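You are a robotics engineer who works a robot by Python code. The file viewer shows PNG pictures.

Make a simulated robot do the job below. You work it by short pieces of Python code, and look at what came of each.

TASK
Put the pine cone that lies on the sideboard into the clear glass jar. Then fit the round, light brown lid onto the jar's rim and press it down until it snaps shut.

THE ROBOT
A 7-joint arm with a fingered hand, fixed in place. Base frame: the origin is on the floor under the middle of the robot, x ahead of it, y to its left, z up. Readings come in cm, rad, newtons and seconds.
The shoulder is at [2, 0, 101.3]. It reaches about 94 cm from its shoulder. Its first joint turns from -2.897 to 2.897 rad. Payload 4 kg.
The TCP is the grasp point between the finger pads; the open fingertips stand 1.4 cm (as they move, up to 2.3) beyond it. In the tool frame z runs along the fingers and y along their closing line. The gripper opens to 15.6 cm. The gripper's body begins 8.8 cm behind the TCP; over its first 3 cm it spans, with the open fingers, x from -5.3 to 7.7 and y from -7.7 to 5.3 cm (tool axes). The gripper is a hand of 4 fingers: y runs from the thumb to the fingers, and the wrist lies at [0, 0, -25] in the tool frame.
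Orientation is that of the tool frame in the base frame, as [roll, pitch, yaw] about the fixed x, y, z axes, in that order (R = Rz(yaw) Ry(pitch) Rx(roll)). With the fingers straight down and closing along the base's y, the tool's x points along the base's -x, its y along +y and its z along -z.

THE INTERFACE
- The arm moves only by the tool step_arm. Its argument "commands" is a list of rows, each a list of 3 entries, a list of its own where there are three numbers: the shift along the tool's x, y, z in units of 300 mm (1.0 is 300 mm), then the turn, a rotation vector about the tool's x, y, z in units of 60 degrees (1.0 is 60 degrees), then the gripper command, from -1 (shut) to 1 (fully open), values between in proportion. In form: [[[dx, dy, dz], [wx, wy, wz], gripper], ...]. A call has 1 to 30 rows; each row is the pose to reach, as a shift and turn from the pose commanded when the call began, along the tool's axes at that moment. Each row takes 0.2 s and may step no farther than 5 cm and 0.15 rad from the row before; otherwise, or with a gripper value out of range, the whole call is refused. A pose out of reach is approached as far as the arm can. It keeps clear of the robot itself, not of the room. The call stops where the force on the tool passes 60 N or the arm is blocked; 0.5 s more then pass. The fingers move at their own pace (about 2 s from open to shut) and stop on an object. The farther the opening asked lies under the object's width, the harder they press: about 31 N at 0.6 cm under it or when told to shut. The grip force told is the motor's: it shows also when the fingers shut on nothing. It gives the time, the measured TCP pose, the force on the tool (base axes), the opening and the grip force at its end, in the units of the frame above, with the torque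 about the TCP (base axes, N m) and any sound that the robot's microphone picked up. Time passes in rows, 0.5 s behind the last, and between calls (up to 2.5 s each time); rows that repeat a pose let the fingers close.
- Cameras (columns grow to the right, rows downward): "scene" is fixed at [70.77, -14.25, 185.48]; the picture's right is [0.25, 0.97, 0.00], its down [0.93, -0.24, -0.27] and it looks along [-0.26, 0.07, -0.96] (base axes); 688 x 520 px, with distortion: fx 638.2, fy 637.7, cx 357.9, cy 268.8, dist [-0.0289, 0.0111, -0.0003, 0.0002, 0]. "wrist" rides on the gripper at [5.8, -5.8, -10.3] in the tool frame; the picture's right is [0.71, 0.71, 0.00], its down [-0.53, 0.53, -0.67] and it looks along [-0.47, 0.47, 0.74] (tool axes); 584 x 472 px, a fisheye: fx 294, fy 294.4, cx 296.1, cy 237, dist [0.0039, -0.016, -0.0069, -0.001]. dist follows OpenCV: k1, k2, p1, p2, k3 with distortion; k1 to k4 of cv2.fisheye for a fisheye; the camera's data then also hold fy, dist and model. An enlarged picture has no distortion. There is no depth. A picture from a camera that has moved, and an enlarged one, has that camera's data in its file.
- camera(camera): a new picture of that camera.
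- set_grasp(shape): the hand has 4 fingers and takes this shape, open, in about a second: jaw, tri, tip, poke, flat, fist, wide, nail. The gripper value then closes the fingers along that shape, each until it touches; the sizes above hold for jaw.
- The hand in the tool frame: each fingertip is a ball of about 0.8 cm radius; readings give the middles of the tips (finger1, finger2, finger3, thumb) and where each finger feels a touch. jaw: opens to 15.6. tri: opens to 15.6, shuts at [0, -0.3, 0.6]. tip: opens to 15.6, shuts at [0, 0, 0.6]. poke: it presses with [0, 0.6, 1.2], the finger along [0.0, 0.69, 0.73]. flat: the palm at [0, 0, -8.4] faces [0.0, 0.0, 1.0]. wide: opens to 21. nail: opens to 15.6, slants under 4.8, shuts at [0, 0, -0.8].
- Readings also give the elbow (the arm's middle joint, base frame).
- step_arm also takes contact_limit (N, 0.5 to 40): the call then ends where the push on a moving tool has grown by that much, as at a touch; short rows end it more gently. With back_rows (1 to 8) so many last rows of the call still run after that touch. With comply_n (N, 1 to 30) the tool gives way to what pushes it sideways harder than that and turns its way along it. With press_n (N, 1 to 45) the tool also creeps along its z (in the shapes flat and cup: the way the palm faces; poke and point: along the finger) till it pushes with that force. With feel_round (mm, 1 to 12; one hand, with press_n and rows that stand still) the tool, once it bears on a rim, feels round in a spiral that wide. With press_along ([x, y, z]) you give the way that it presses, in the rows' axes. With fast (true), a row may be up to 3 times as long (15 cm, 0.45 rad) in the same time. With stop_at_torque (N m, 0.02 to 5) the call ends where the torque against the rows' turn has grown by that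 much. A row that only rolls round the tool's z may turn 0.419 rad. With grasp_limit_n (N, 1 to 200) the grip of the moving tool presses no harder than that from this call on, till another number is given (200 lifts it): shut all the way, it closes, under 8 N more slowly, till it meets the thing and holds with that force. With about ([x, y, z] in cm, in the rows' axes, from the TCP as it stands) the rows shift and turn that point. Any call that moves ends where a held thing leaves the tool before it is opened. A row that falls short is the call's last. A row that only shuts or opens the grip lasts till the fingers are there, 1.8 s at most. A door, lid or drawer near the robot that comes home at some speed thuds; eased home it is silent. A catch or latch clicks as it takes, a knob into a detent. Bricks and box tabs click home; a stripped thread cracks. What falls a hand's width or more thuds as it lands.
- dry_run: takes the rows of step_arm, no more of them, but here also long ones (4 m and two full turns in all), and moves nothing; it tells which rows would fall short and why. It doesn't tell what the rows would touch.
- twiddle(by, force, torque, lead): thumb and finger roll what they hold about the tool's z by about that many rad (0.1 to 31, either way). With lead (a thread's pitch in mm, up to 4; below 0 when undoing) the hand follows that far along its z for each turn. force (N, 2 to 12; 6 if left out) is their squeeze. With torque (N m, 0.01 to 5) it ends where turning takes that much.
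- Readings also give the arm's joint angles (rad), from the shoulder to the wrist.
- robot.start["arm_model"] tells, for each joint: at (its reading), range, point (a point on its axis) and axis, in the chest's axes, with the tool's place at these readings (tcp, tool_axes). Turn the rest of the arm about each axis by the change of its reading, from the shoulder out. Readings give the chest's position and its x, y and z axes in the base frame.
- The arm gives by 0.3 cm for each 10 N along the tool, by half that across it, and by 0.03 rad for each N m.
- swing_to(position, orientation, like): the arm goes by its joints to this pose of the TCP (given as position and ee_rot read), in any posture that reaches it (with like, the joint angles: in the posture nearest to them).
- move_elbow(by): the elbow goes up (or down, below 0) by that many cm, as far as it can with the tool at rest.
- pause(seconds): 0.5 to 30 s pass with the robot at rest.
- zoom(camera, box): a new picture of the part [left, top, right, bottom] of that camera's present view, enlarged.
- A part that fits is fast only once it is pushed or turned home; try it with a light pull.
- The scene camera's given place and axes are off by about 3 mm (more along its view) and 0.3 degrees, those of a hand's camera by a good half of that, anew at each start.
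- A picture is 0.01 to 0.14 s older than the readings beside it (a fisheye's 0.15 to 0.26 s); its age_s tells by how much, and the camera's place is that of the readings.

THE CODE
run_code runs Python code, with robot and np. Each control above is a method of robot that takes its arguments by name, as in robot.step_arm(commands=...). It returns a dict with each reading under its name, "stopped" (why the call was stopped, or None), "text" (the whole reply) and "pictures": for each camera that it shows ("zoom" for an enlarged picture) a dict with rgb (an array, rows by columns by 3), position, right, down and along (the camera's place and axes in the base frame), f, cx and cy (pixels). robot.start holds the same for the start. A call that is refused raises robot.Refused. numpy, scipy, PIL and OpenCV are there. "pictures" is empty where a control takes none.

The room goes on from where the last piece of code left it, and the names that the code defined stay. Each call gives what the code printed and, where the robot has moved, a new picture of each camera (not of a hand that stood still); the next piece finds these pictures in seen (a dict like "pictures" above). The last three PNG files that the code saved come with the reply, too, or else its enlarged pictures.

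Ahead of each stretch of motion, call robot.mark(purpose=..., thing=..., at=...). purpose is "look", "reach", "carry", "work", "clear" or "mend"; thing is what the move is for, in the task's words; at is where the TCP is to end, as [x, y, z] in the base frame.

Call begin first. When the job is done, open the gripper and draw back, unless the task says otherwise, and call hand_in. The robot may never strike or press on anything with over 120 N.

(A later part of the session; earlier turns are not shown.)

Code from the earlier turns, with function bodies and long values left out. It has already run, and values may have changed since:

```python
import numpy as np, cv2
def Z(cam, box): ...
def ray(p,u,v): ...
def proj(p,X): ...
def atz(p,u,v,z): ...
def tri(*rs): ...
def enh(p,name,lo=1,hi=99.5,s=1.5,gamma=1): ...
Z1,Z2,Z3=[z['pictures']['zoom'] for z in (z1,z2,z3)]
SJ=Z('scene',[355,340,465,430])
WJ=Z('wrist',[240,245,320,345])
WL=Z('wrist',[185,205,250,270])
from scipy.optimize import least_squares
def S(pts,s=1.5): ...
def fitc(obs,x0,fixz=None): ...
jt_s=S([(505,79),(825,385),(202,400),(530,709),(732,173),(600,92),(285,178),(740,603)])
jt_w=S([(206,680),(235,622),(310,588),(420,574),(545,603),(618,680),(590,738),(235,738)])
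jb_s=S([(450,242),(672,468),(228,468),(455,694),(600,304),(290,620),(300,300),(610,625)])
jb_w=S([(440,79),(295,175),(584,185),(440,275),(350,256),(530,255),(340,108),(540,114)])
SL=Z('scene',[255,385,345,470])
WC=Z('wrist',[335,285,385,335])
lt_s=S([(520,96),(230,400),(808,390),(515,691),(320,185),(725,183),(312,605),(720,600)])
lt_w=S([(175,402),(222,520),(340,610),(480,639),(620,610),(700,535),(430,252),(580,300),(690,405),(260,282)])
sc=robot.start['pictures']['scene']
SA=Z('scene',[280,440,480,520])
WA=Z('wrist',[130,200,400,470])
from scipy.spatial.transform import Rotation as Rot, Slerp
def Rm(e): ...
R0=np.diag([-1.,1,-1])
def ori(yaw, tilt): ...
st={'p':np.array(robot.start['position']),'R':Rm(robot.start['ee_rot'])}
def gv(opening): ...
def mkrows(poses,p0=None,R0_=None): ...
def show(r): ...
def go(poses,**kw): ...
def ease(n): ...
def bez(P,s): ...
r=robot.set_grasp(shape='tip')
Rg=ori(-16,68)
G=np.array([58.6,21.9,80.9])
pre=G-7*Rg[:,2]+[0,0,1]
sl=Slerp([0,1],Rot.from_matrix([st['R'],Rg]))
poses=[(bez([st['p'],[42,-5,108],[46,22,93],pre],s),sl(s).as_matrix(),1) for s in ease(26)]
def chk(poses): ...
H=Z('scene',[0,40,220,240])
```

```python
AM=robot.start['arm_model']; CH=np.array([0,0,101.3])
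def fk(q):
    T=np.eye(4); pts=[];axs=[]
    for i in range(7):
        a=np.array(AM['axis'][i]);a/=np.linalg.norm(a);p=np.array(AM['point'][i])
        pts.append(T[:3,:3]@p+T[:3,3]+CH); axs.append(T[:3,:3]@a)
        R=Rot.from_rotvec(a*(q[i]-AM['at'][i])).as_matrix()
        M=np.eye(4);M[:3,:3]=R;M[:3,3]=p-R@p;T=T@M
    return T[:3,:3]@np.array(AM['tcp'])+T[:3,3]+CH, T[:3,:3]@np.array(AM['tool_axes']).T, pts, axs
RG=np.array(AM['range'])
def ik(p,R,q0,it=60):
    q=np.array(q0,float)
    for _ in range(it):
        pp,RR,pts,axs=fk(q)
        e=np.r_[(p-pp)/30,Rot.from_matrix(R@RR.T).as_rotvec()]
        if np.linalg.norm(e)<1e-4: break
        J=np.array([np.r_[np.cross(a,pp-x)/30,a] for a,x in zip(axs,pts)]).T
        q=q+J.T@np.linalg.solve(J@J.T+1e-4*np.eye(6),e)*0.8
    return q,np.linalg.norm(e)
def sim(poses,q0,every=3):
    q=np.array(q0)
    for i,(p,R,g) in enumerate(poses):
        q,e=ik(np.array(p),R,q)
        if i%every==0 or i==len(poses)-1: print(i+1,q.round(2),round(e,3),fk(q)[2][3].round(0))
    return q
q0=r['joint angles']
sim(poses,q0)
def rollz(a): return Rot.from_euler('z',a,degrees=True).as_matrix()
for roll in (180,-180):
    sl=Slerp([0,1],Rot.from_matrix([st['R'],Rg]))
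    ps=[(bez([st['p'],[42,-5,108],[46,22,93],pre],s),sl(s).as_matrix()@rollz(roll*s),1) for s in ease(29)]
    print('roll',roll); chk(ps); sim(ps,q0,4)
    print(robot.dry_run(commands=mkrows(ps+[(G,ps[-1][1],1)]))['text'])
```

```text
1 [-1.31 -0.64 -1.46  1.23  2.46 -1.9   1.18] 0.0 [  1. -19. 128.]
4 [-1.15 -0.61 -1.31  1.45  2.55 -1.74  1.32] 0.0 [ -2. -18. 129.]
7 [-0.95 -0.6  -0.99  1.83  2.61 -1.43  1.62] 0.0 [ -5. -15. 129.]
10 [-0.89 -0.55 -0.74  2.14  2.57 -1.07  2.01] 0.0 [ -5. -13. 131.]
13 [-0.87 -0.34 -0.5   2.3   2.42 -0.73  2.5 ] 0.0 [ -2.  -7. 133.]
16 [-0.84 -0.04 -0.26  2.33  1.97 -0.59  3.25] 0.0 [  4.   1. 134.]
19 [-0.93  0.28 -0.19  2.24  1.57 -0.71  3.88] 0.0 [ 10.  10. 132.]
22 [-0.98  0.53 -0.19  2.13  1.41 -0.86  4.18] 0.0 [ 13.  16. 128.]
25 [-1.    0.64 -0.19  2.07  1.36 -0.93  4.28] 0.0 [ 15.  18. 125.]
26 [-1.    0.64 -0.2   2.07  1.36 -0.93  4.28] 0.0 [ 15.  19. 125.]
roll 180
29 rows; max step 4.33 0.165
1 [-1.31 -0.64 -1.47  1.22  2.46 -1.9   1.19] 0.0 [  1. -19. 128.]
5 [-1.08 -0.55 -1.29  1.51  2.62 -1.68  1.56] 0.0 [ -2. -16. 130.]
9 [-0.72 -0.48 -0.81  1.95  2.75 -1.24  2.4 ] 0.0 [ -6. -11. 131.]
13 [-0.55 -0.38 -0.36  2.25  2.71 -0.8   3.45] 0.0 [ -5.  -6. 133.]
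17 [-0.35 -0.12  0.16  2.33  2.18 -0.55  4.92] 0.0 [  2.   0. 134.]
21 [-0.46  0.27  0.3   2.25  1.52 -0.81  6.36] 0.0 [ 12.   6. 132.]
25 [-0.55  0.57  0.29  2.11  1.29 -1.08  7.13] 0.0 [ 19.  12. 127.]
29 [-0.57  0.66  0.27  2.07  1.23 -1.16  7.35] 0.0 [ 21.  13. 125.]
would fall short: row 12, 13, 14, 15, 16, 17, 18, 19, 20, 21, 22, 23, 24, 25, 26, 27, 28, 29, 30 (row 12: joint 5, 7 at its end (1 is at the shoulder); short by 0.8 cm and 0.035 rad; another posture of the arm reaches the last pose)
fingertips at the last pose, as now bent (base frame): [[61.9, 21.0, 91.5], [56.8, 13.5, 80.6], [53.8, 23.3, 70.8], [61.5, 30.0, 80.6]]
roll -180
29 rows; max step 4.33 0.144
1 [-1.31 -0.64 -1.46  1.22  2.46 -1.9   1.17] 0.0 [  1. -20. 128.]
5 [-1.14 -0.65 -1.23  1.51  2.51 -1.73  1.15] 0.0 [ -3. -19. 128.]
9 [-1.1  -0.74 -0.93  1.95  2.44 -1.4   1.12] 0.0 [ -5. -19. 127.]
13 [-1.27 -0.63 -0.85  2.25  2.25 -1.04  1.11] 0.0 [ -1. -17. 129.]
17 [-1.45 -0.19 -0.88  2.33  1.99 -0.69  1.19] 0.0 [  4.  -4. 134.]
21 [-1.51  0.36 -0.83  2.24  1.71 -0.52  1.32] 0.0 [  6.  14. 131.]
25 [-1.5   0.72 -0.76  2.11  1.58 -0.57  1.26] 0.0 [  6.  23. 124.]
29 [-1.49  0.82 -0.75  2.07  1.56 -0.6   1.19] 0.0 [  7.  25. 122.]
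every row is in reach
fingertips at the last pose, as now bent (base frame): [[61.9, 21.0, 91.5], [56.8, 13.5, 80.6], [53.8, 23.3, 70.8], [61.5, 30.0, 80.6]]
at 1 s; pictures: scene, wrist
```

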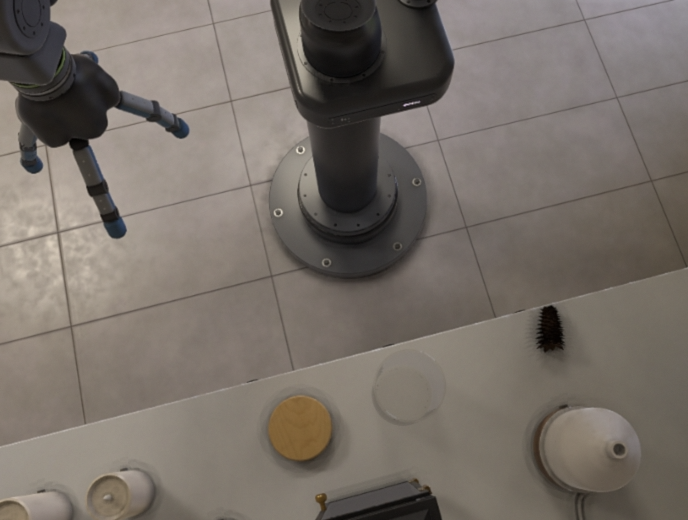

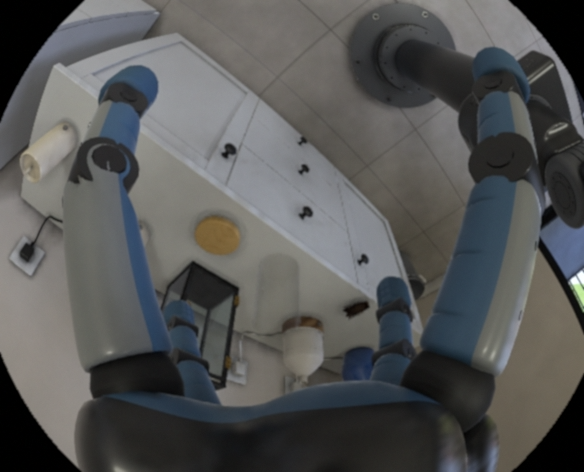

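```python
Rg2=Rg@rollz(180)
def tips(p,R,op=15.6,shape='tip'):
    a=op/2+0.8
    T=[[11.2,0,-0.9],[0,a,0.6],[-11.2,0,-0.9],[0,-a,0.6]] if shape=='tip' else [[a,0,.6],[0,a,.6],[-a,0,.6],[0,-a,.6]]
    return np.array(T)@R.T+p
def clear(P):
    x,y,z=P
    d={}
    d['board']=np.hypot(max(56.5-x,0),max(z-79,0))
    d['jar']=np.hypot(max(np.hypot(x-65.1,y+5.5)-5.1,0),max(z-96,0))
    d['lantern']=np.linalg.norm([max(78-x,0),max(y+7,-23-y,0),max(z-115,0)])
    d['knob']=np.linalg.norm([x-77,y+21,z-93])-1.5
    d['diff']=np.hypot(max(np.hypot(x-80.3,y-18.8)-7.5,0),max(z-99,0))
    k=min(d,key=d.get); return k,round(float(d[k]),1)
pre=G-6*Rg[:,2]+[0,0,0.8]
ss=ease(30)
app=[(bez([st['p'],[42,-5,108],[46,23,92],pre],s),sl(s).as_matrix()@rollz(-180*s),gv(15.6-(15.6-7.5)*min(1,s*1.3))) for s in ss]
chk(app)
print([min((clear(t) for t in tips(p,R,(g+1)*7.8)),key=lambda a:a[1]) for p,R,g in app[::2]])
q=sim(app+[(G,Rg2,0)],q0,100)
for hd in (-16,10,35,60):
    Rj=ori(hd,0)@rollz(180); s2=Slerp([0,1],Rot.from_matrix([Rg2,Rj]))
    car=[(bez([G,[57,22,98],[60,5,106],[64.5,-5.8,103.5]],s),s2(s).as_matrix(),0) for s in ease(20)]+[([64.5,-5.8,93],Rj,0)]
    print('heading',hd); qq=sim(car,q,19)
    qq=sim([([60,-12,100],Rj,0),([62,-20,92],Rj,0),([66.2,-22.6,85],Rj,0),([66.2,-22.6,81],Rj,0)],qq,1)
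```

```text
30 rows; max step 4.19 0.139
[('lantern', 38.0), ('lantern', 36.5), ('jar', 32.2), ('jar', 26.7), ('jar', 22.2), ('jar', 20.2), ('jar', 16.4), ('jar', 15.8), ('jar', 16.0), ('jar', 15.1), ('board', 13.2), ('board', 10.4), ('board', 7.9), ('board', 6.0), ('board', 5.1)]
1 [-1.31 -0.64 -1.46  1.22  2.46 -1.9   1.17] 0.0 [  1. -20. 128.]
31 [-1.35  1.   -0.77  1.92  1.45 -0.49  1.32] 0.0 [ 11.  28. 117.]
heading -16
1 [-1.35  0.99 -0.78  1.92  1.46 -0.48  1.31] 0.0 [ 11.  27. 117.]
20 [ 0.02  0.88 -0.24  0.56  3.33 -1.72 -1.44] 0.0 [ 29.  -1. 119.]
21 [-0.03  0.83 -0.24  0.94  3.32 -1.4  -1.46] 0.0 [ 28.  -0. 121.]
1 [ 0.05  0.66 -0.27  1.03  3.31 -1.48 -1.58] 0.0 [ 25.  -2. 125.]
2 [ 0.19  0.85 -0.27  0.92  3.35 -1.39 -1.7 ] 0.0 [ 28.  -6. 120.]
3 [ 0.27  1.18 -0.25  0.52  3.37 -1.46 -1.69] 0.0 [ 32.  -9. 110.]
4 [ 0.26  1.2  -0.25  0.59  3.38 -1.37 -1.69] 0.0 [ 32.  -9. 110.]
heading 10
1 [-1.35  0.99 -0.78  1.92  1.45 -0.48  1.31] 0.0 [ 11.  27. 117.]
20 [ 0.03  0.87 -0.19  0.56  3.29 -1.72 -1.88] 0.0 [ 29.  -2. 119.]
21 [-0.    0.82 -0.19  0.94  3.28 -1.39 -1.9 ] 0.0 [ 28.  -1. 121.]
1 [ 0.08  0.65 -0.22  1.03  3.27 -1.47 -2.02] 0.0 [ 25.  -3. 125.]
2 [ 0.22  0.85 -0.22  0.92  3.31 -1.39 -2.14] 0.0 [ 28.  -7. 120.]
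3 [ 0.28  1.17 -0.2   0.52  3.33 -1.46 -2.13] 0.0 [ 32. -10. 111.]
4 [ 0.28  1.2  -0.2   0.59  3.33 -1.37 -2.14] 0.0 [ 32.  -9. 110.]
heading 35
1 [-1.36  0.99 -0.78  1.93  1.45 -0.48  1.31] 0.0 [ 11.  27. 117.]
20 [ 0.05  0.87 -0.12  0.56  3.24 -1.72 -2.3 ] 0.0 [ 29.  -2. 119.]
21 [ 0.03  0.82 -0.13  0.94  3.24 -1.39 -2.32] 0.0 [ 28.  -1. 121.]
1 [ 0.12  0.65 -0.15  1.03  3.23 -1.47 -2.43] 0.0 [ 24.  -3. 125.]
2 [ 0.25  0.84 -0.15  0.92  3.26 -1.38 -2.55] 0.0 [ 28.  -7. 120.]
3 [ 0.3   1.17 -0.14  0.52  3.27 -1.46 -2.55] 0.0 [ 32. -10. 111.]
4 [ 0.3   1.19 -0.14  0.59  3.28 -1.37 -2.56] 0.0 [ 32. -10. 110.]
heading 60
1 [-1.36  0.99 -0.78  1.93  1.44 -0.48  1.32] 0.0 [ 11.  27. 117.]
20 [-0.18  1.   -1.05  0.55  0.85  1.81  0.22] 0.0 [ 31.   2. 117.]
21 [-0.35  1.03 -1.06  0.94  0.84  1.54  0.09] 0.0 [ 30.   7. 117.]
1 [-0.32  0.88 -1.13  1.03  0.78  1.62 -0.04] 0.0 [ 28.   5. 121.]
2 [-0.11  1.05 -1.05  0.92  0.85  1.53 -0.13] 0.0 [ 31.  -0. 116.]
3 [ 0.11  1.28 -0.98  0.52  0.92  1.55 -0.01] 0.0 [ 33.  -7. 109.]
4 [ 0.08  1.32 -0.97  0.59  0.93  1.47 -0.04] 0.0 [ 34.  -6. 107.]
at 1 s; pictures: none, as the robot has not moved
```

```python
for hd in (-45,-16,35):
    Rj=ori(hd,0)@rollz(180); s2=Slerp([0,1],Rot.from_matrix([Rg2,Rj]))
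    ch=app[3::4]+[app[-1],(G,Rg2,0)]+[(bez([G,[57,22,98],[60,5,106],[64.5,-5.8,103.5]],s),s2(s).as_matrix(),0) for s in np.linspace(0.125,1,8)]+[([64.5,-5.8,93],Rj,0),([64.5,-5.8,100],Rj,0)]
    ch+=[([60,-12,100],Rj,0),([62,-20,92],Rj,0),([66.2,-22.6,85],Rj,0),([66.2,-22.6,81],Rj,0),([62,-20,94],Rj,0),([65,-5.5,100],Rj,0),([65,-5.5,96.5],Rj,0)]
    try: print(hd,len(ch),robot.dry_run(commands=mkrows(ch))['text'])
    except robot.Refused as e: print(hd,e)
```

```text
-45 26 every row is in reach
fingertips at the last pose, as now bent (base frame): [[73.0, -13.4, 97.4], [58.9, -11.6, 95.9], [57.1, 2.4, 97.3], [71.1, 0.6, 95.8]]
-16 26 every row is in reach
fingertips at the last pose, as now bent (base frame): [[75.8, -8.6, 97.4], [62.7, -13.7, 95.9], [54.3, -2.4, 97.3], [67.4, 2.8, 95.8]]
35 26 would fall short: row 12, 13, 14, 15, 16, 17, 18, 19, 20, 21, 22, 23, 24, 25, 26 (row 12: joint 5, 7 at its end (1 is at the shoulder); short by 1.7 cm and 1.99 rad; another posture of the arm reaches the last pose)
fingertips at the last pose, as now bent (base frame): [[74.2, 1.0, 97.3], [70.0, -12.5, 95.9], [55.9, -11.9, 97.3], [60.1, 1.6, 95.8]]
at 1 s; pictures: scene, wrist
```

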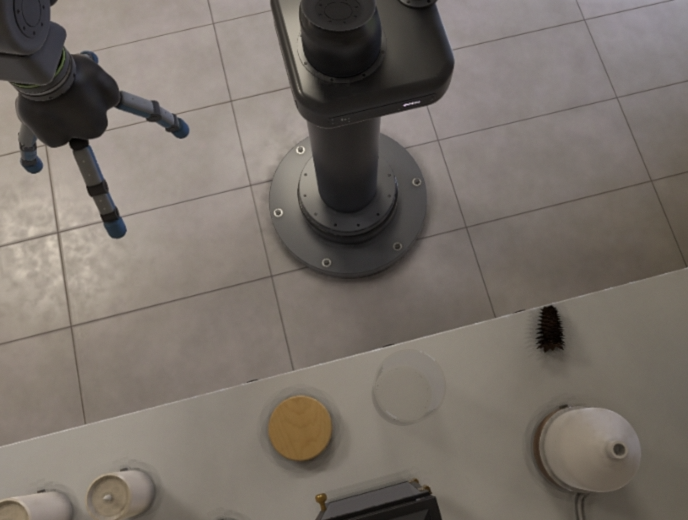

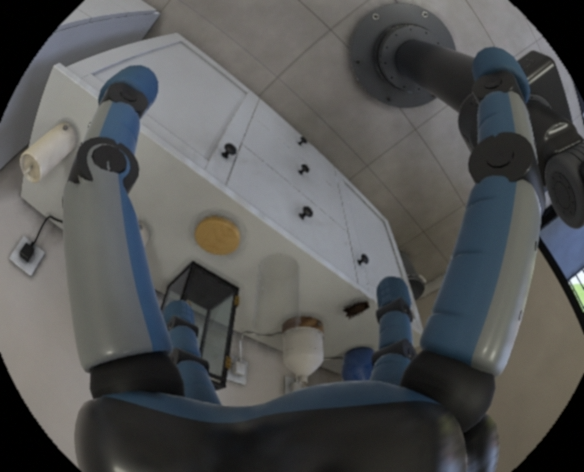

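```python
robot.mark(purpose='reach',thing='pine cone',at=[58.6,21.9,80.9])
r=go(app)
```

```text
time_s: 7.5
position: [53.3, 23.65, 83.87]
ee_rot: [3.138, -1.186, -0.278]
force: [0.1, -0.5, -0.4]
torque: [-0.01, 0.05, 0.0]
opening: 7.53
gripper_force: 0.1
shape: tip
fingertips: [[11.29, -0.04, -1.07], [-0.03, 4.52, 0.61], [-11.36, 0.01, -1.19], [-0.02, -4.54, 0.61]]
joint angles: [-1.484, 0.859, -0.766, 2.042, 1.566, -0.571, 1.206]
elbow: [6.82, 26.16, 120.47]
joints allow a turn about the tool's z of: [1.745, -4.189]
chest position: [-0.03, -0.04, 101.29]
chest axes: [[1.0, 0.0, 0.0], [0.0, 1.0, 0.0], [0.0, 0.0, 1.0]]
at 7 s; pictures: scene, wrist
```

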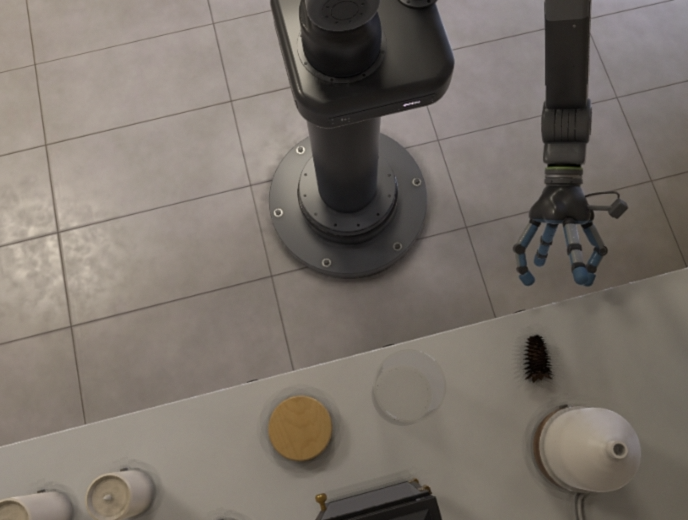

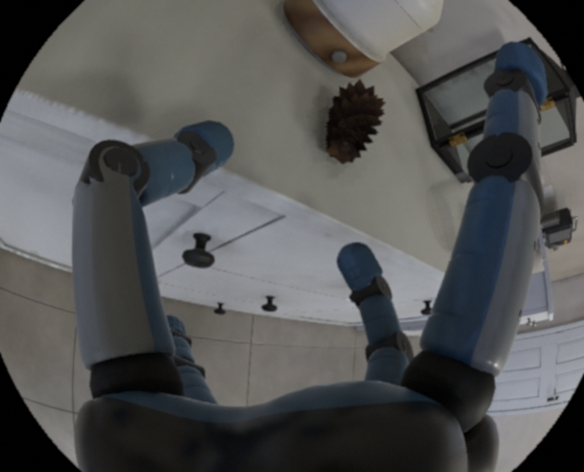

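```python
SC=Z('scene',[495,320,580,395]); WC2=Z('wrist',[305,65,405,175]); SH=Z('scene',[490,170,640,310])
enh(SC,'a.png',gamma=0.6); enh(WC2,'b.png',gamma=0.6); enh(SH,'c.png',gamma=0.7)
sc2=seen['scene']; wr2=seen['wrist']
d=np.abs(sc2['rgb'].astype(int)-sc['rgb'].astype(int)).sum(2)
print('changed px near lid/jar', (d[340:470,255:455]>60).sum(), 'near diffuser',(d[400:500,530:645]>60).sum())
print(wr2['position'])
```

```text
changed px near lid/jar 0 near diffuser 125
[47.73 31.21 93.08]
at 7 s; pictures: a.png, b.png, c.png
```

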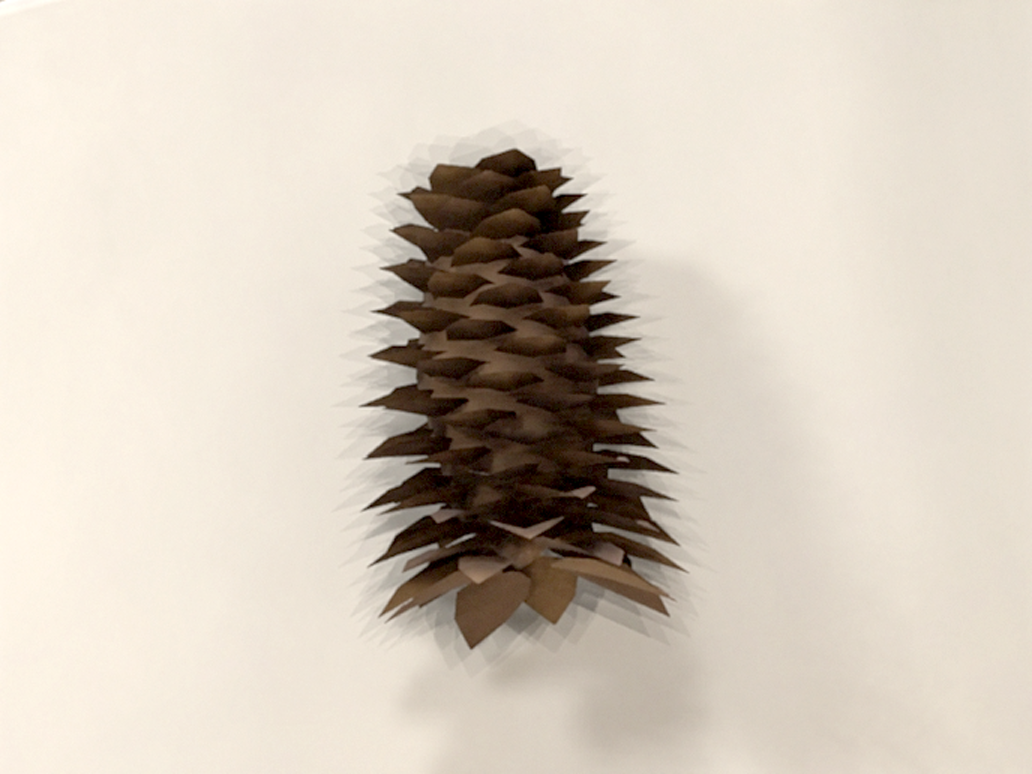

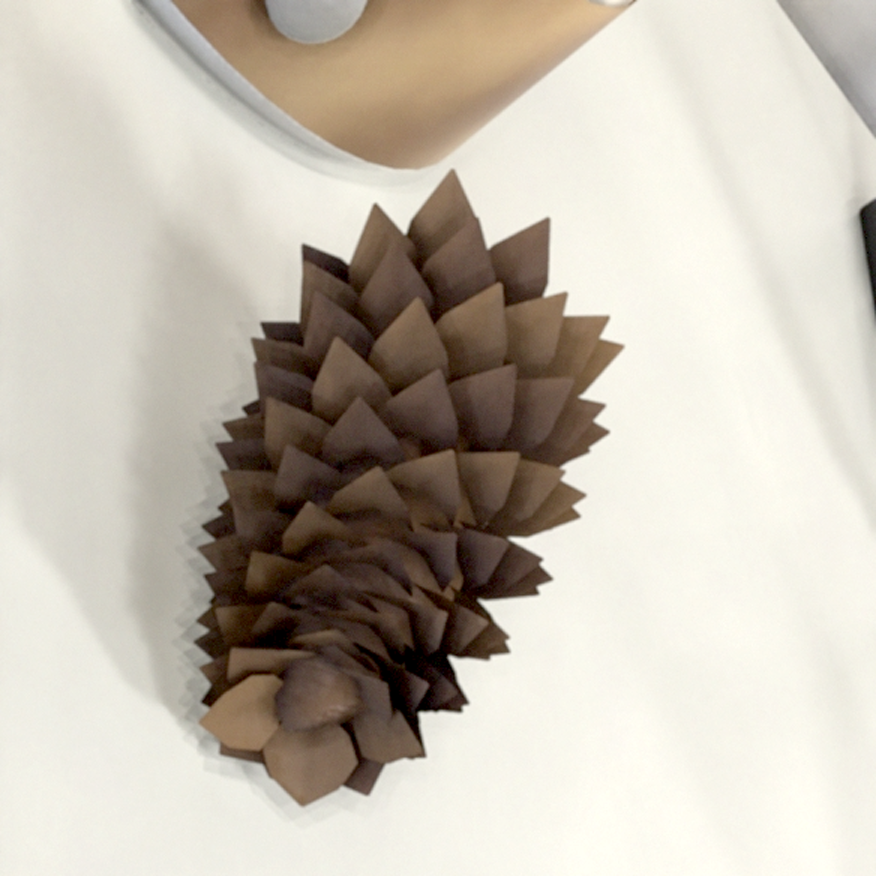

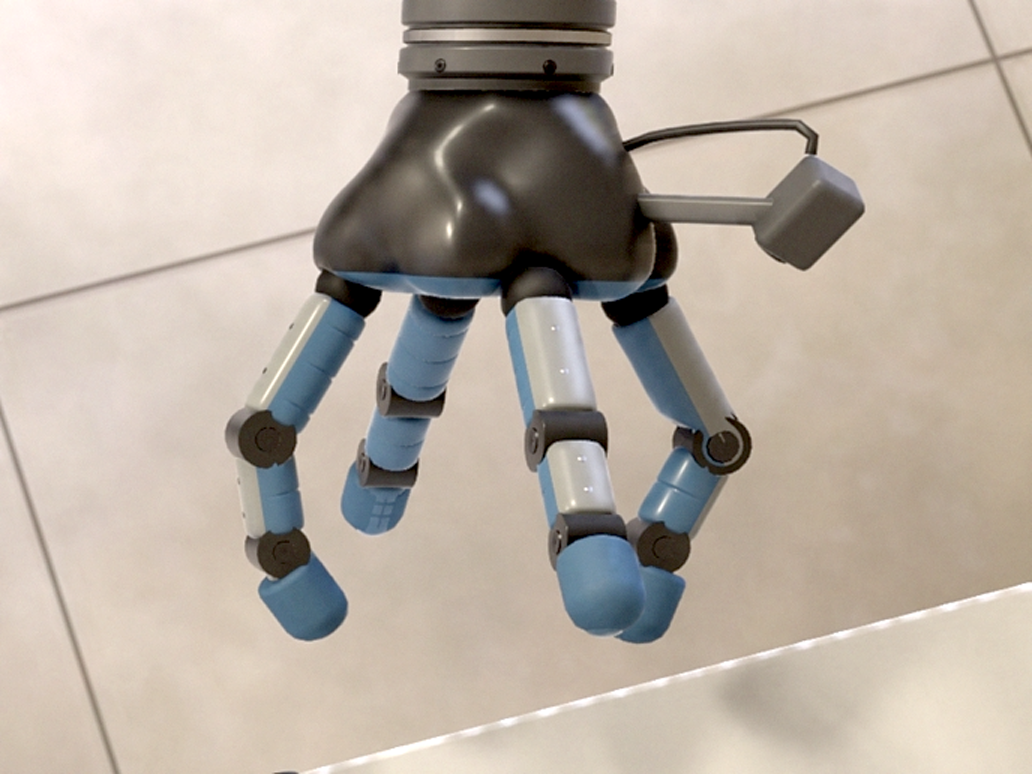

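```python
def T2(a,pa,b,pb):
    X,e=tri(ray(a,*S([pa])[0]),ray(b,*S([pb])[0])); return X.round(2),round(float(e[0]),2)
print('near end',T2(SC,(497,170),WC2,(315,695)))
for pa,pb in [((472,648),(452,170)),((472,648),(550,218)),((556,624),(375,204)),((556,624),(452,170)),((379,616),(623,346)),((669,614),(303,244)),((669,614),(375,204))]:
    print(pa,pb,T2(SC,pa,WC2,pb))
for z in (80.5,81.3):
    print(z,[np.round(atz(SC,*S([q])[0],z),2)[:2] for q in [(497,160),(525,600),(398,194),(585,194),(382,267),(615,260),(360,405),(665,403),(370,565),(688,571)]])
# sideboard top height from its front edge, seen by both cameras
E=Z('wrist',[0,60,300,260]); enh(E,'a.png')
# finger joints in the tool frame (assume they lie in tool plane x=0)
Rn=Rm(r['ee_rot']); pn=np.array(r['position'])
for q in [(347,290),(266,439),(283,552),(308,604),(226,432),(246,548),(260,590),(638,303),(722,445),(662,547),(645,608),(752,445)]:
    o,dd=ray(SH,*S([q])[0]); o=Rn.T@(o-pn); dd=Rn.T@dd; print(q,(o+dd*(0.3-o[0])/dd[0]).round(2))
```

```text
near end (array([61.5 , 18.09, 82.12]), 0.08)
(472, 648) (452, 170) (array([69.27, 15.94, 83.16]), 1.06)
(472, 648) (550, 218) (array([68.99, 15.25, 83.99]), 0.53)
(556, 624) (375, 204) (array([68.93, 17.07, 82.57]), 0.55)
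(556, 624) (452, 170) (array([68.94, 16.77, 83.54]), 0.53)
(379, 616) (623, 346) (array([68.07, 13.83, 84.06]), 0.34)
(669, 614) (303, 244) (array([68.74, 18.32, 82.07]), 0.24)
(669, 614) (375, 204) (array([68.77, 18.05, 83.03]), 0.21)
80.5 [array([61.26, 18.7 ]), array([68.08, 16.88]), array([61.39, 16.97]), array([62.14, 19.9 ]), array([62.45, 16.35]), array([63.28, 20.02]), array([64.48, 15.31]), array([65.66, 20.05]), array([66.94, 14.66]), array([68.29, 19.54])]
81.3 [array([61.33, 18.45]), array([68.1 , 16.64]), array([61.46, 16.73]), array([62.21, 19.64]), array([62.52, 16.11]), array([63.33, 19.76]), array([64.53, 15.08]), array([65.7 , 19.79]), array([66.97, 14.44]), array([68.3 , 19.28])]
(347, 290) [ 0.3   3.9  -9.14]
(266, 439) [ 0.3   6.02 -4.65]
(283, 552) [ 0.3   5.32 -1.29]
(308, 604) [0.3  4.48 0.25]
(226, 432) [ 0.3   7.22 -4.83]
(246, 548) [ 0.3   6.43 -1.38]
(260, 590) [ 0.3   5.94 -0.13]
(638, 303) [ 0.3  -4.69 -9.01]
(722, 445) [ 0.3  -7.47 -4.88]
(662, 547) [ 0.3  -5.92 -1.79]
(645, 608) [ 0.3  -5.55  0.06]
(752, 445) [ 0.3  -8.36 -4.91]
at 7 s; pictures: a.png
```

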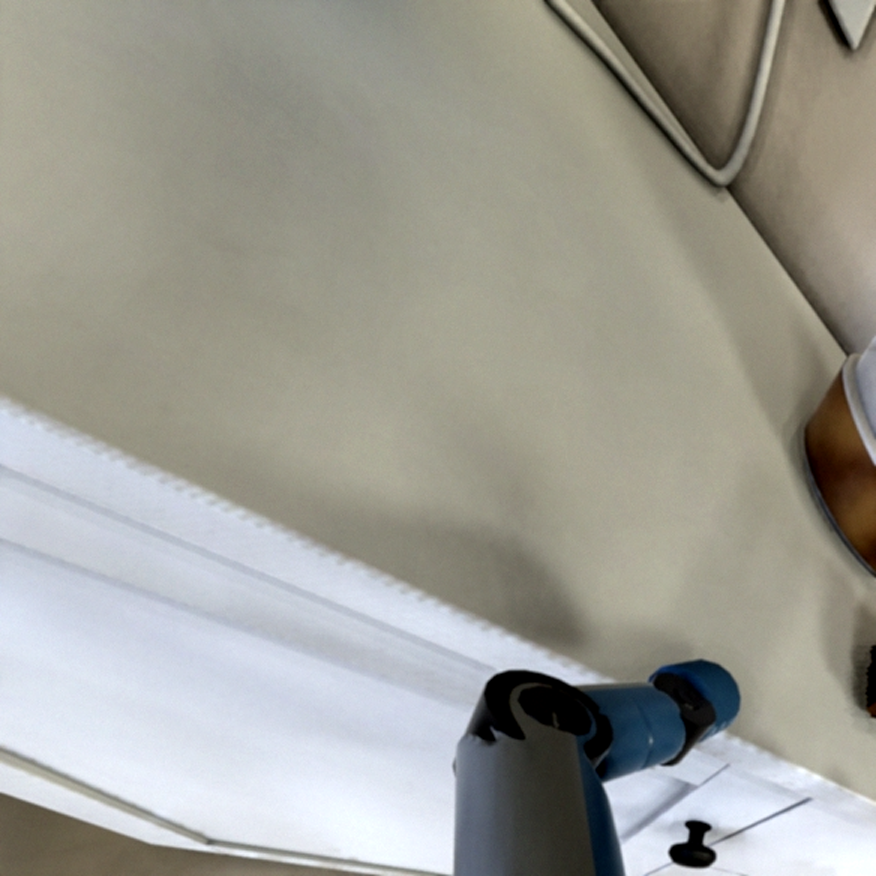

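```python
def edge_rel(p,pts,zs=(78.5,79,79.5,80,80.5)):
    for z in zs: print('  z',z,[atz(p,u,v,z).round(2)[:2].tolist() for u,v in pts])
print('wrist now'); edge_rel(E,S([(10,403),(280,527),(560,658),(850,790)]))
print('scene'); edge_rel(SH,S([(310,770),(660,680),(1020,587)]),(79,80))
print('wrist start'); edge_rel(WJ,S([(580,2),(870,212)])); edge_rel(WL,S([(628,2),(872,180)]))
# fingertips as seen by the scene camera vs. readings
ft=np.array(r['fingertips'])@Rn.T+pn
print(proj(SH,ft)*1.5+0.25)
print(proj(wr2,ft))
```

```text
wrist now
  z 78.5 [[57.65, 41.47], [57.68, 38.02], [57.64, 31.79], [57.79, 17.39]]
  z 79 [[57.31, 41.12], [57.34, 37.79], [57.3, 31.77], [57.44, 17.87]]
  z 79.5 [[56.97, 40.76], [57.0, 37.55], [56.96, 31.75], [57.1, 18.34]]
  z 80 [[56.63, 40.41], [56.66, 37.32], [56.62, 31.73], [56.75, 18.81]]
  z 80.5 [[56.29, 40.06], [56.32, 37.09], [56.28, 31.71], [56.41, 19.29]]
scene
  z 79 [[56.53, 19.3], [56.51, 30.78], [56.48, 42.75]]
  z 80 [[56.66, 18.99], [56.64, 30.35], [56.61, 42.21]]
wrist start
  z 78.5 [[57.67, -7.63], [57.65, 4.82]]
  z 79 [[57.33, -7.96], [57.31, 4.36]]
  z 79.5 [[57.0, -8.3], [56.98, 3.9]]
  z 80 [[56.66, -8.63], [56.64, 3.44]]
  z 80.5 [[56.33, -8.97], [56.31, 2.98]]
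  z 78.5 [[57.71, -26.01], [57.73, -20.31]]
  z 79 [[57.38, -26.15], [57.39, -20.51]]
  z 79.5 [[57.04, -26.3], [57.06, -20.72]]
  z 80 [[56.71, -26.45], [56.72, -20.92]]
  z 80.5 [[56.37, -26.6], [56.38, -21.13]]
[[585.13398072 614.98784491]
 [303.08241638 614.76356301]
 [356.20749495 518.75993   ]
 [606.11158208 624.01175672]]
[[516.04326578  65.92294321]
 [353.82327029 256.8434566 ]
 [173.52661865 326.21414107]
 [216.87359644 147.19808944]]
at 7 s; pictures: none, as the robot has not moved
```

```python
WB=Z('wrist',[400,20,584,240]); enh(WB,'a.png',gamma=0.7)
WD=Z('wrist',[160,220,300,330]); enh(WD,'b.png')
WE=Z('wrist',[270,0,400,110]); enh(WE,'c.png')
```

```text
at 7 s; pictures: a.png, b.png, c.png
```

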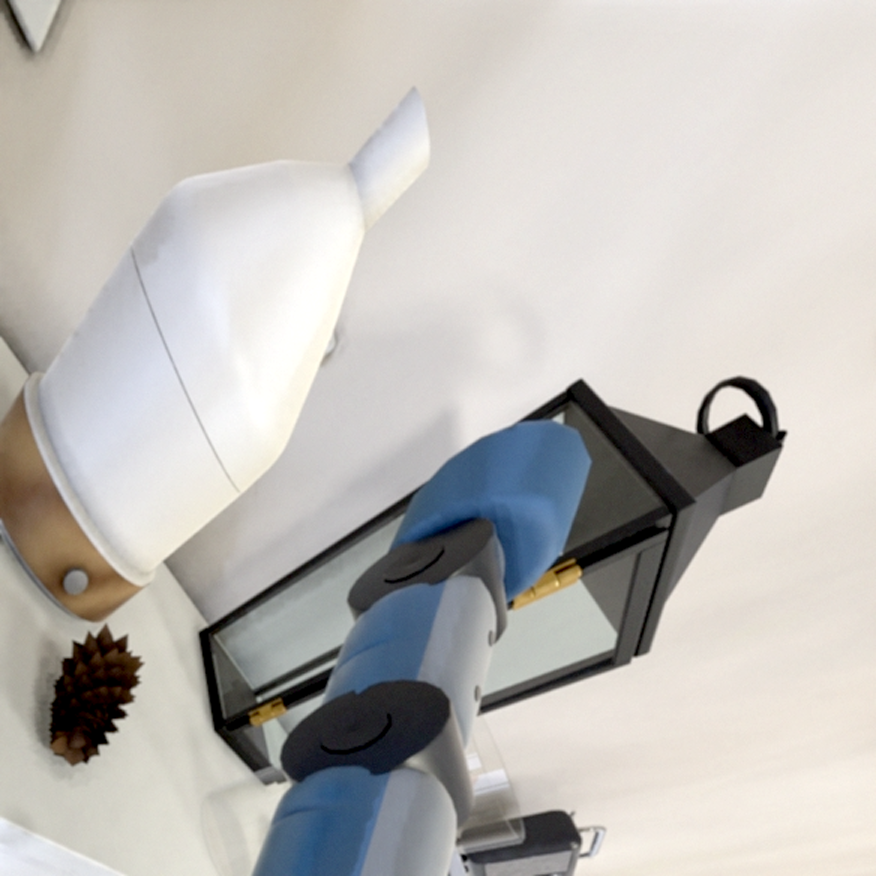

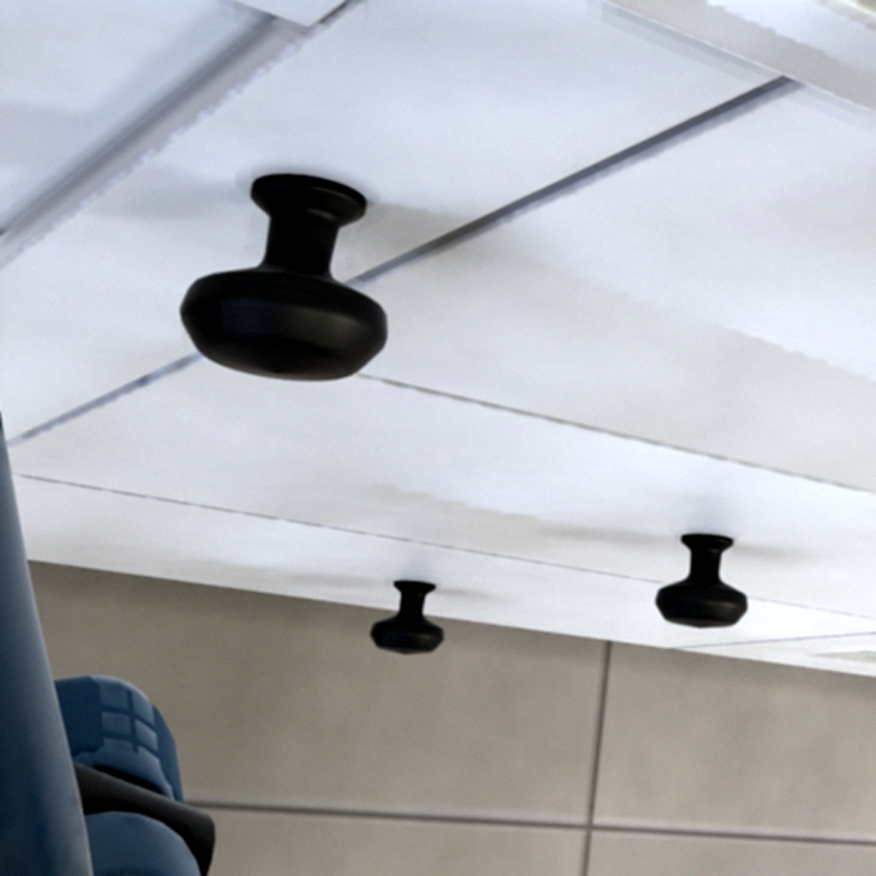

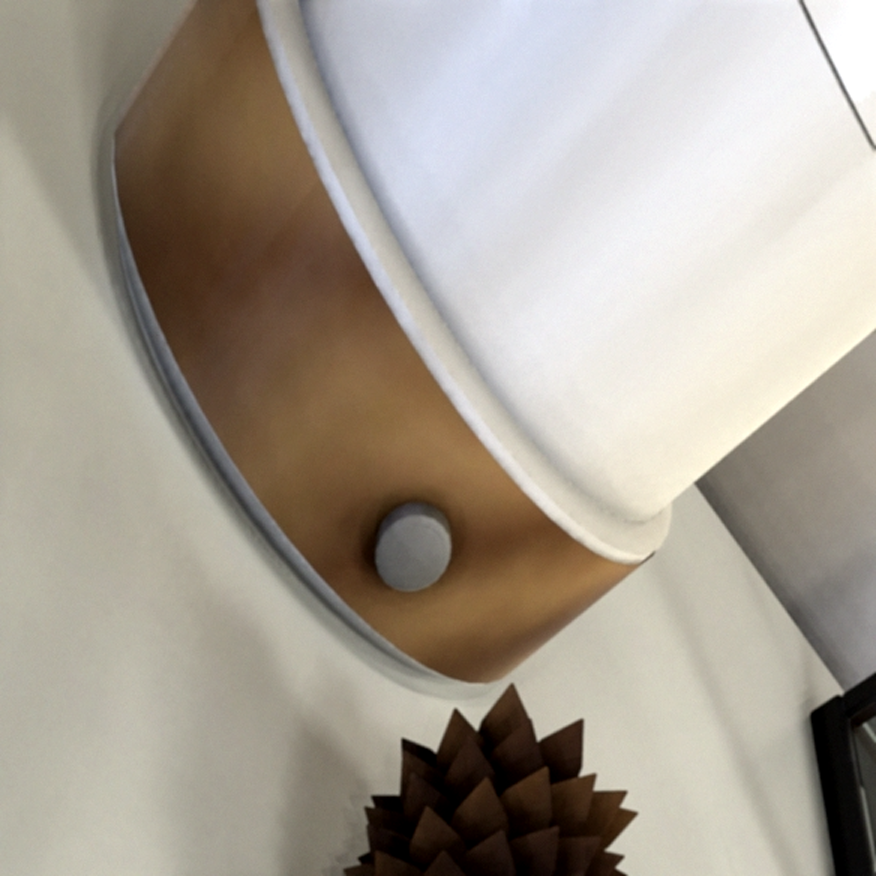

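```python
enh(Z3,'a.png',gamma=0.8)
SD=Z('scene',[515,390,655,500]); enh(SD,'b.png')
```

```text
at 7 s; pictures: a.png, b.png
```

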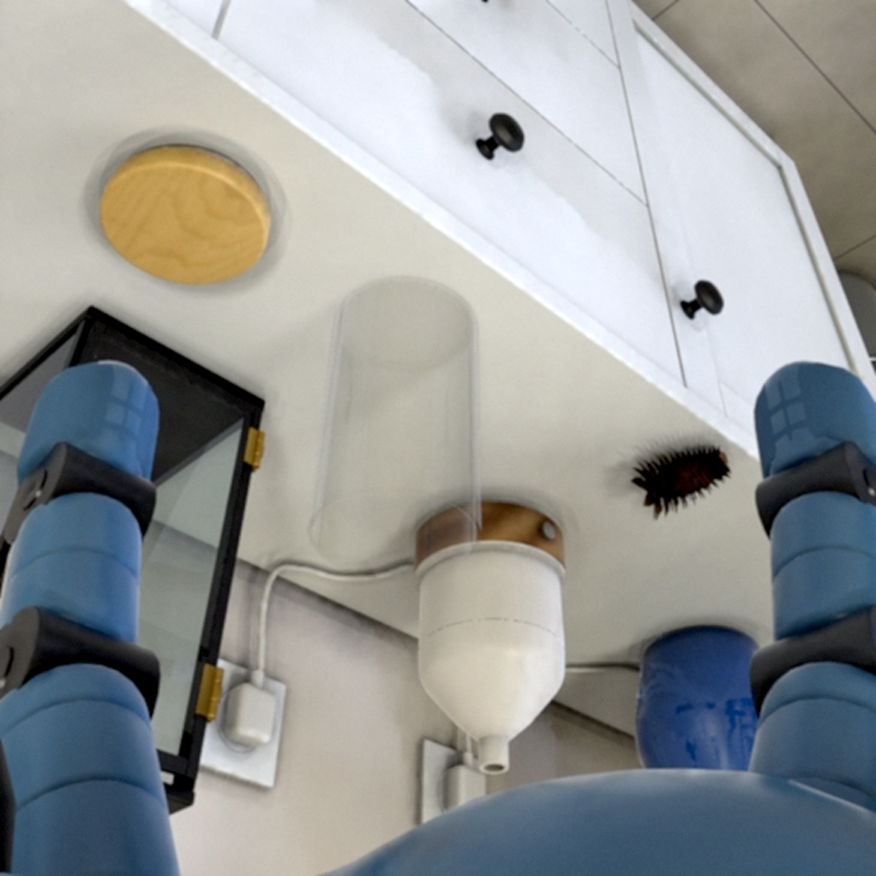

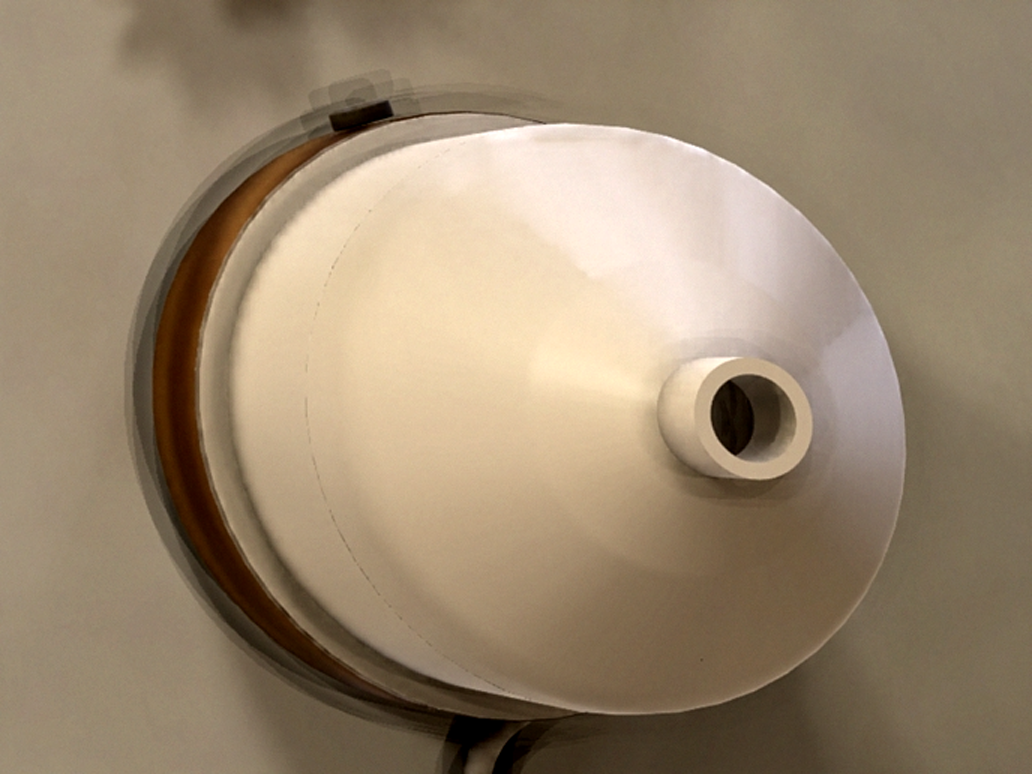

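```python
def isscene(p): return p['position'][2]>170
def cor(p,c):
    q=dict(p); A=np.array([p['right'],p['down'],p['along']]).T
    k=c[:6] if isscene(p) else c[6:12]
    B=A@Rot.from_rotvec(k[3:6]).as_matrix()
    q['position']=np.array(p['position'])+A@k[:3]; q['right'],q['down'],q['along']=B.T
    return q
def P1(p,q): return (p,)+tuple(S([q])[0])
feats={
 'button':[P1(WJ,(779,674)),P1(WE,(412,553)),P1(SD,(359,108))],
 'nozzle':[P1(Z3,(493,768)),P1(SD,(753,418)),P1(WB,(421,125))],
 'hinge':[P1(WJ,(92,485)),P1(WB,(268,713)),P1(SA,(697,454))],
 'knobA':[P1(Z3,(709,297)),P1(WD,(284,322))],
 'knobB':[P1(Z3,(507,132)),P1(WD,(701,604))],
 'lcorner':[P1(WJ,(104,366)),P1(WB,(217,731))],
 'ltop':[P1(SA,(801,541)),P1(WB,(693,501))],
}
circs={'jt':([(SJ,jt_s),(WJ,jt_w)],[65,-5.7,96,5.05]),'jb':([(SJ,jb_s),(WJ,jb_w)],[65,-5.7,80,4.3]),'lid':([(SL,lt_s),(WL,lt_w)],[66.2,-22.8,82,5.05])}
edges=[(E,S([(10,403),(280,527),(560,658),(850,790)])),(SH,S([(310,770),(660,680),(1020,587)])),(WJ,S([(580,2),(870,212)])),(WL,S([(628,2),(872,180)])),(SJ,S([(5,141),(520,6)]))]
known=[(ft[1],)+P1(SH,(315,617)),(ft[0],)+P1(SH,(601,607)),(ft[2],)+P1(SH,(373,513))]
def BA(feats,circs,edges,known,verbose=True):
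    fn=list(feats); cn=list(circs)
    x0=np.r_[np.zeros(12),56.7,80,0]
    for k in fn: x0=np.r_[x0,tri(*[ray(*o) for o in feats[k]])[0]]
    for k in cn: x0=np.r_[x0,circs[k][1]]
    def res(x):
        c=x[:12]; out=list(c/np.array([.3,.3,.5,.005,.005,.005,.18,.18,.25,.003,.003,.003]))
        i=15
        for k in fn:
            X=x[i:i+3]; i+=3
            for p,u,v in feats[k]:
                o,d=ray(cor(p,c),u,v); w=X-o; e=w-d*(w@d); out+=list(e/(0.04+0.0012*np.linalg.norm(w)))
        for k in cn:
            C=x[i:i+4]; i+=4
            for p,pts in circs[k][0]:
                pc=cor(p,c)
                for u,v in pts:
                    P=atz(pc,u,v,C[2]); out.append((np.hypot(*(P[:2]-C[:2]))-C[3])/(0.08 if isscene(p) else 0.2))
        for p,pts in edges:
            pc=cor(p,c)
            for u,v in pts:
                P=atz(pc,u,v,x[13]); out.append((P[0]-x[12]-x[14]*P[1])/0.15)
        for X,p,u,v in known:
            o,d=ray(cor(p,c),u,v); w=X-o; out+=list((w-d*(w@d))/0.25)
        return np.array(out)
    s=least_squares(res,x0); x=s.x; out={}
    i=15
    for k in fn: out[k]=x[i:i+3]; i+=3
    for k in cn: out[k]=x[i:i+4]; i+=4
    if verbose:
        print('cost',round(s.cost,1),'n',len(s.fun),'cal',x[:12].round(4),'edge',x[12:15].round(3))
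        for k,v in out.items(): print(k,v.round(2))
    return x[:12],out
cal,O=BA(feats,circs,edges,known)
def T2c(a,pa,b,pb):
    X,e=tri(ray(cor(a,cal),*S([pa])[0]),ray(cor(b,cal),*S([pb])[0])); return X.round(2),round(float(e[0]),2)
print('near end',T2c(SC,(497,170),WC2,(315,695)))
for pa in [(472,648),(556,624),(379,616),(669,614),(688,571)]:
    print(pa,sorted([(T2c(SC,pa,WC2,pb)[1],pb,T2c(SC,pa,WC2,pb)[0].tolist()) for pb in [(452,170),(550,218),(375,204),(303,244),(623,346),(609,317),(567,293),(262,324)]])[:2])
for z in (82,):
    print(z,[np.round(atz(cor(SC,cal),*S([q])[0],z),2)[:2] for q in [(497,160),(525,600),(398,194),(585,194),(382,267),(615,260),(360,405),(665,403),(370,565),(688,571)]])
```

```text
cost 628.2 n 135 cal [ 3.2500e-02 -1.0150e-01  2.8954e+00  8.0000e-03  8.0000e-04  1.6500e-02
  2.0430e-01  4.5030e-01  1.3417e+00  5.9000e-03  2.1900e-02  1.4800e-02] edge [5.5653e+01 8.0338e+01 1.5000e-02]
button [71.48 17.63 82.7 ]
nozzle [78.46 17.54 98.56]
hinge [76.06 -7.35 85.33]
knobA [54.88 20.4  67.3 ]
knobB [55.32  2.18 55.25]
lcorner [76.53 -7.2  80.82]
ltop [ 77.12  -7.24 107.31]
jt [63.66 -5.42 96.03  4.86]
jb [63.53 -5.32 79.82  4.11]
lid [ 64.46 -22.06  82.13   4.86]
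near end (array([60.66, 17.48, 82.31]), 0.03)
(472, 648) [(0.08, (609, 317), [67.45, 13.99, 84.35]), (0.15, (567, 293), [67.59, 14.27, 84.01])]
(556, 624) [(0.1, (550, 218), [67.56, 15.42, 84.48]), (0.25, (262, 324), [67.57, 16.58, 81.02])]
(379, 616) [(0.42, (623, 346), [66.97, 13.24, 84.21]), (0.62, (609, 317), [67.09, 13.4, 84.18])]
(669, 614) [(0.15, (375, 204), [67.69, 17.28, 83.21]), (0.16, (452, 170), [67.7, 16.99, 84.1])]
(688, 571) [(0.18, (375, 204), [67.14, 17.67, 83.47]), (0.19, (452, 170), [67.16, 17.38, 84.33])]
82 [array([60.45, 17.61]), array([66.97, 15.74]), array([60.55, 15.95]), array([61.32, 18.75]), array([61.56, 15.34]), array([62.41, 18.85]), array([63.49, 14.3 ]), array([64.7 , 18.83]), array([65.84, 13.64]), array([67.21, 18.29])]
at 7 s; pictures: none, as the robot has not moved
```

```python
feats.pop('knobB')
cal,O=BA(feats,circs,edges,known)
for k in feats: print(k,np.round(tri(*[ray(cor(p,cal),u,v) for p,u,v in feats[k]])[1],2))
print('near end',T2c(SC,(497,170),WC2,(315,695)))
for pa in [(472,648),(556,624),(379,616),(669,614),(688,571)]:
    print(pa,sorted([(T2c(SC,pa,WC2,pb)[1],pb,T2c(SC,pa,WC2,pb)[0].tolist()) for pb in [(452,170),(550,218),(375,204),(303,244),(623,346),(609,317),(567,293),(262,324)]])[:2])
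for z in (82,):
    print(z,[np.round(atz(cor(SC,cal),*S([q])[0],z),2)[:2] for q in [(497,160),(525,600),(398,194),(585,194),(382,267),(615,260),(360,405),(665,403),(370,565),(688,571)]])
```

```text
cost 6.4 n 129 cal [-0.0723  0.067   0.0274  0.0001 -0.0041  0.0028  0.0914  0.0662 -0.054
 -0.0029  0.0022 -0.0005] edge [ 5.6756e+01  7.9954e+01 -4.0000e-03]
button [73.08 18.03 82.32]
nozzle [80.02 18.11 99.02]
hinge [77.8  -7.82 85.13]
knobA [55.3  20.83 65.7 ]
lcorner [78.36 -7.78 80.35]
ltop [ 78.71  -7.46 107.74]
jt [64.89 -5.87 96.44  4.99]
jb [64.9  -5.86 79.91  4.22]
lid [ 66.07 -22.99  82.24   5.  ]
button [0.02 0.08 0.08]
nozzle [0.05 0.04 0.02]
hinge [0.06 0.06 0.07]
knobA [0.04 0.04]
lcorner [0.04 0.04]
ltop [0.06 0.06]
near end (array([61.56, 17.63, 81.97]), 0.05)
(472, 648) [(0.02, (609, 317), [68.61, 14.16, 84.15]), (0.22, (567, 293), [68.76, 14.46, 83.79])]
(556, 624) [(0.19, (550, 218), [68.72, 15.65, 84.29]), (0.27, (567, 293), [68.43, 15.33, 84.17])]
(379, 616) [(0.48, (623, 346), [68.13, 13.37, 84.0]), (0.69, (609, 317), [68.26, 13.54, 83.97])]
(669, 614) [(0.04, (375, 204), [68.84, 17.61, 82.93]), (0.05, (452, 170), [68.85, 17.3, 83.88])]
(688, 571) [(0.07, (375, 204), [68.28, 18.0, 83.21]), (0.08, (452, 170), [68.29, 17.7, 84.14])]
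82 [array([61.37, 17.63]), array([68.08, 15.83]), array([61.5 , 15.93]), array([62.24, 18.81]), array([62.54, 15.32]), array([63.36, 18.93]), array([64.54, 14.29]), array([65.71, 18.95]), array([66.96, 13.65]), array([68.29, 18.44])]
at 7 s; pictures: none, as the robot has not moved
```

```python
print('door face',T2c(Z3,(690,309),WD,(308,198)))
Rg3=ori(-13,52)@rollz(180)
G3=np.array([63.05,17.1,81.9])-0.6*Rg3[:,2]
s3=Slerp([0,1],Rot.from_matrix([st['R'],Rg3]))
ps=[(bez([st['p'],[55.5,19.3,85],[59.5,17.9,84.2],G3],s),s3(min(1,s*1.2)).as_matrix(),gv(7.5-1.0*s)) for s in ease(9)]
chk(ps); print(G3, tips(G3,Rg3,6.5).round(1))
dr=robot.dry_run(commands=mkrows(ps)); print(dr['text'])
if 'every row is in reach' in dr['text']:
    robot.mark(purpose='reach',thing='pine cone',at=G3.round(1).tolist())
    r=go(ps)
    A=Z('wrist',[200,110,420,330]); enh(A,'a.png',gamma=0.7)
    B=Z('scene',[485,290,595,395]); enh(B,'b.png',gamma=0.7)
```

```text
door face (array([57.52, 20.86, 65.77]), 0.05)
9 rows; max step 1.85 0.051
[62.58931155 17.20635831 82.26939689] [[68.6 15.8 91.6]
 [62.1 13.2 81.9]
 [55.2 18.9 74. ]
 [64.  21.  81.9]]
every row is in reach
fingertips at the last pose, as now bent (base frame): [[68.6, 15.8, 91.7], [62.1, 12.7, 81.8], [54.9, 19.0, 73.9], [64.1, 21.6, 81.8]]
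time_s: 9.7
position: [62.58, 17.18, 82.24]
ee_rot: [3.135, -0.904, -0.222]
force: [-0.2, 0.3, 1.1]
torque: [-0.03, -0.04, -0.02]
opening: 6.57
gripper_force: 0.0
shape: tip
fingertips: [[11.38, 0.06, -1.04], [0.01, 4.12, 0.6], [-10.78, 0.01, -0.63], [-0.04, -4.11, 0.52]]
joint angles: [-1.157, 0.855, -0.829, 1.88, 1.506, -0.11, 0.984]
elbow: [15.15, 22.96, 120.84]
joints allow a turn about the tool's z of: [2.094, -6.283]
chest position: [-0.03, -0.04, 101.29]
chest axes: [[1.0, 0.0, 0.0], [0.0, 1.0, 0.0], [0.0, 0.0, 1.0]]
at 10 s; pictures: scene, wrist, a.png, b.png
```

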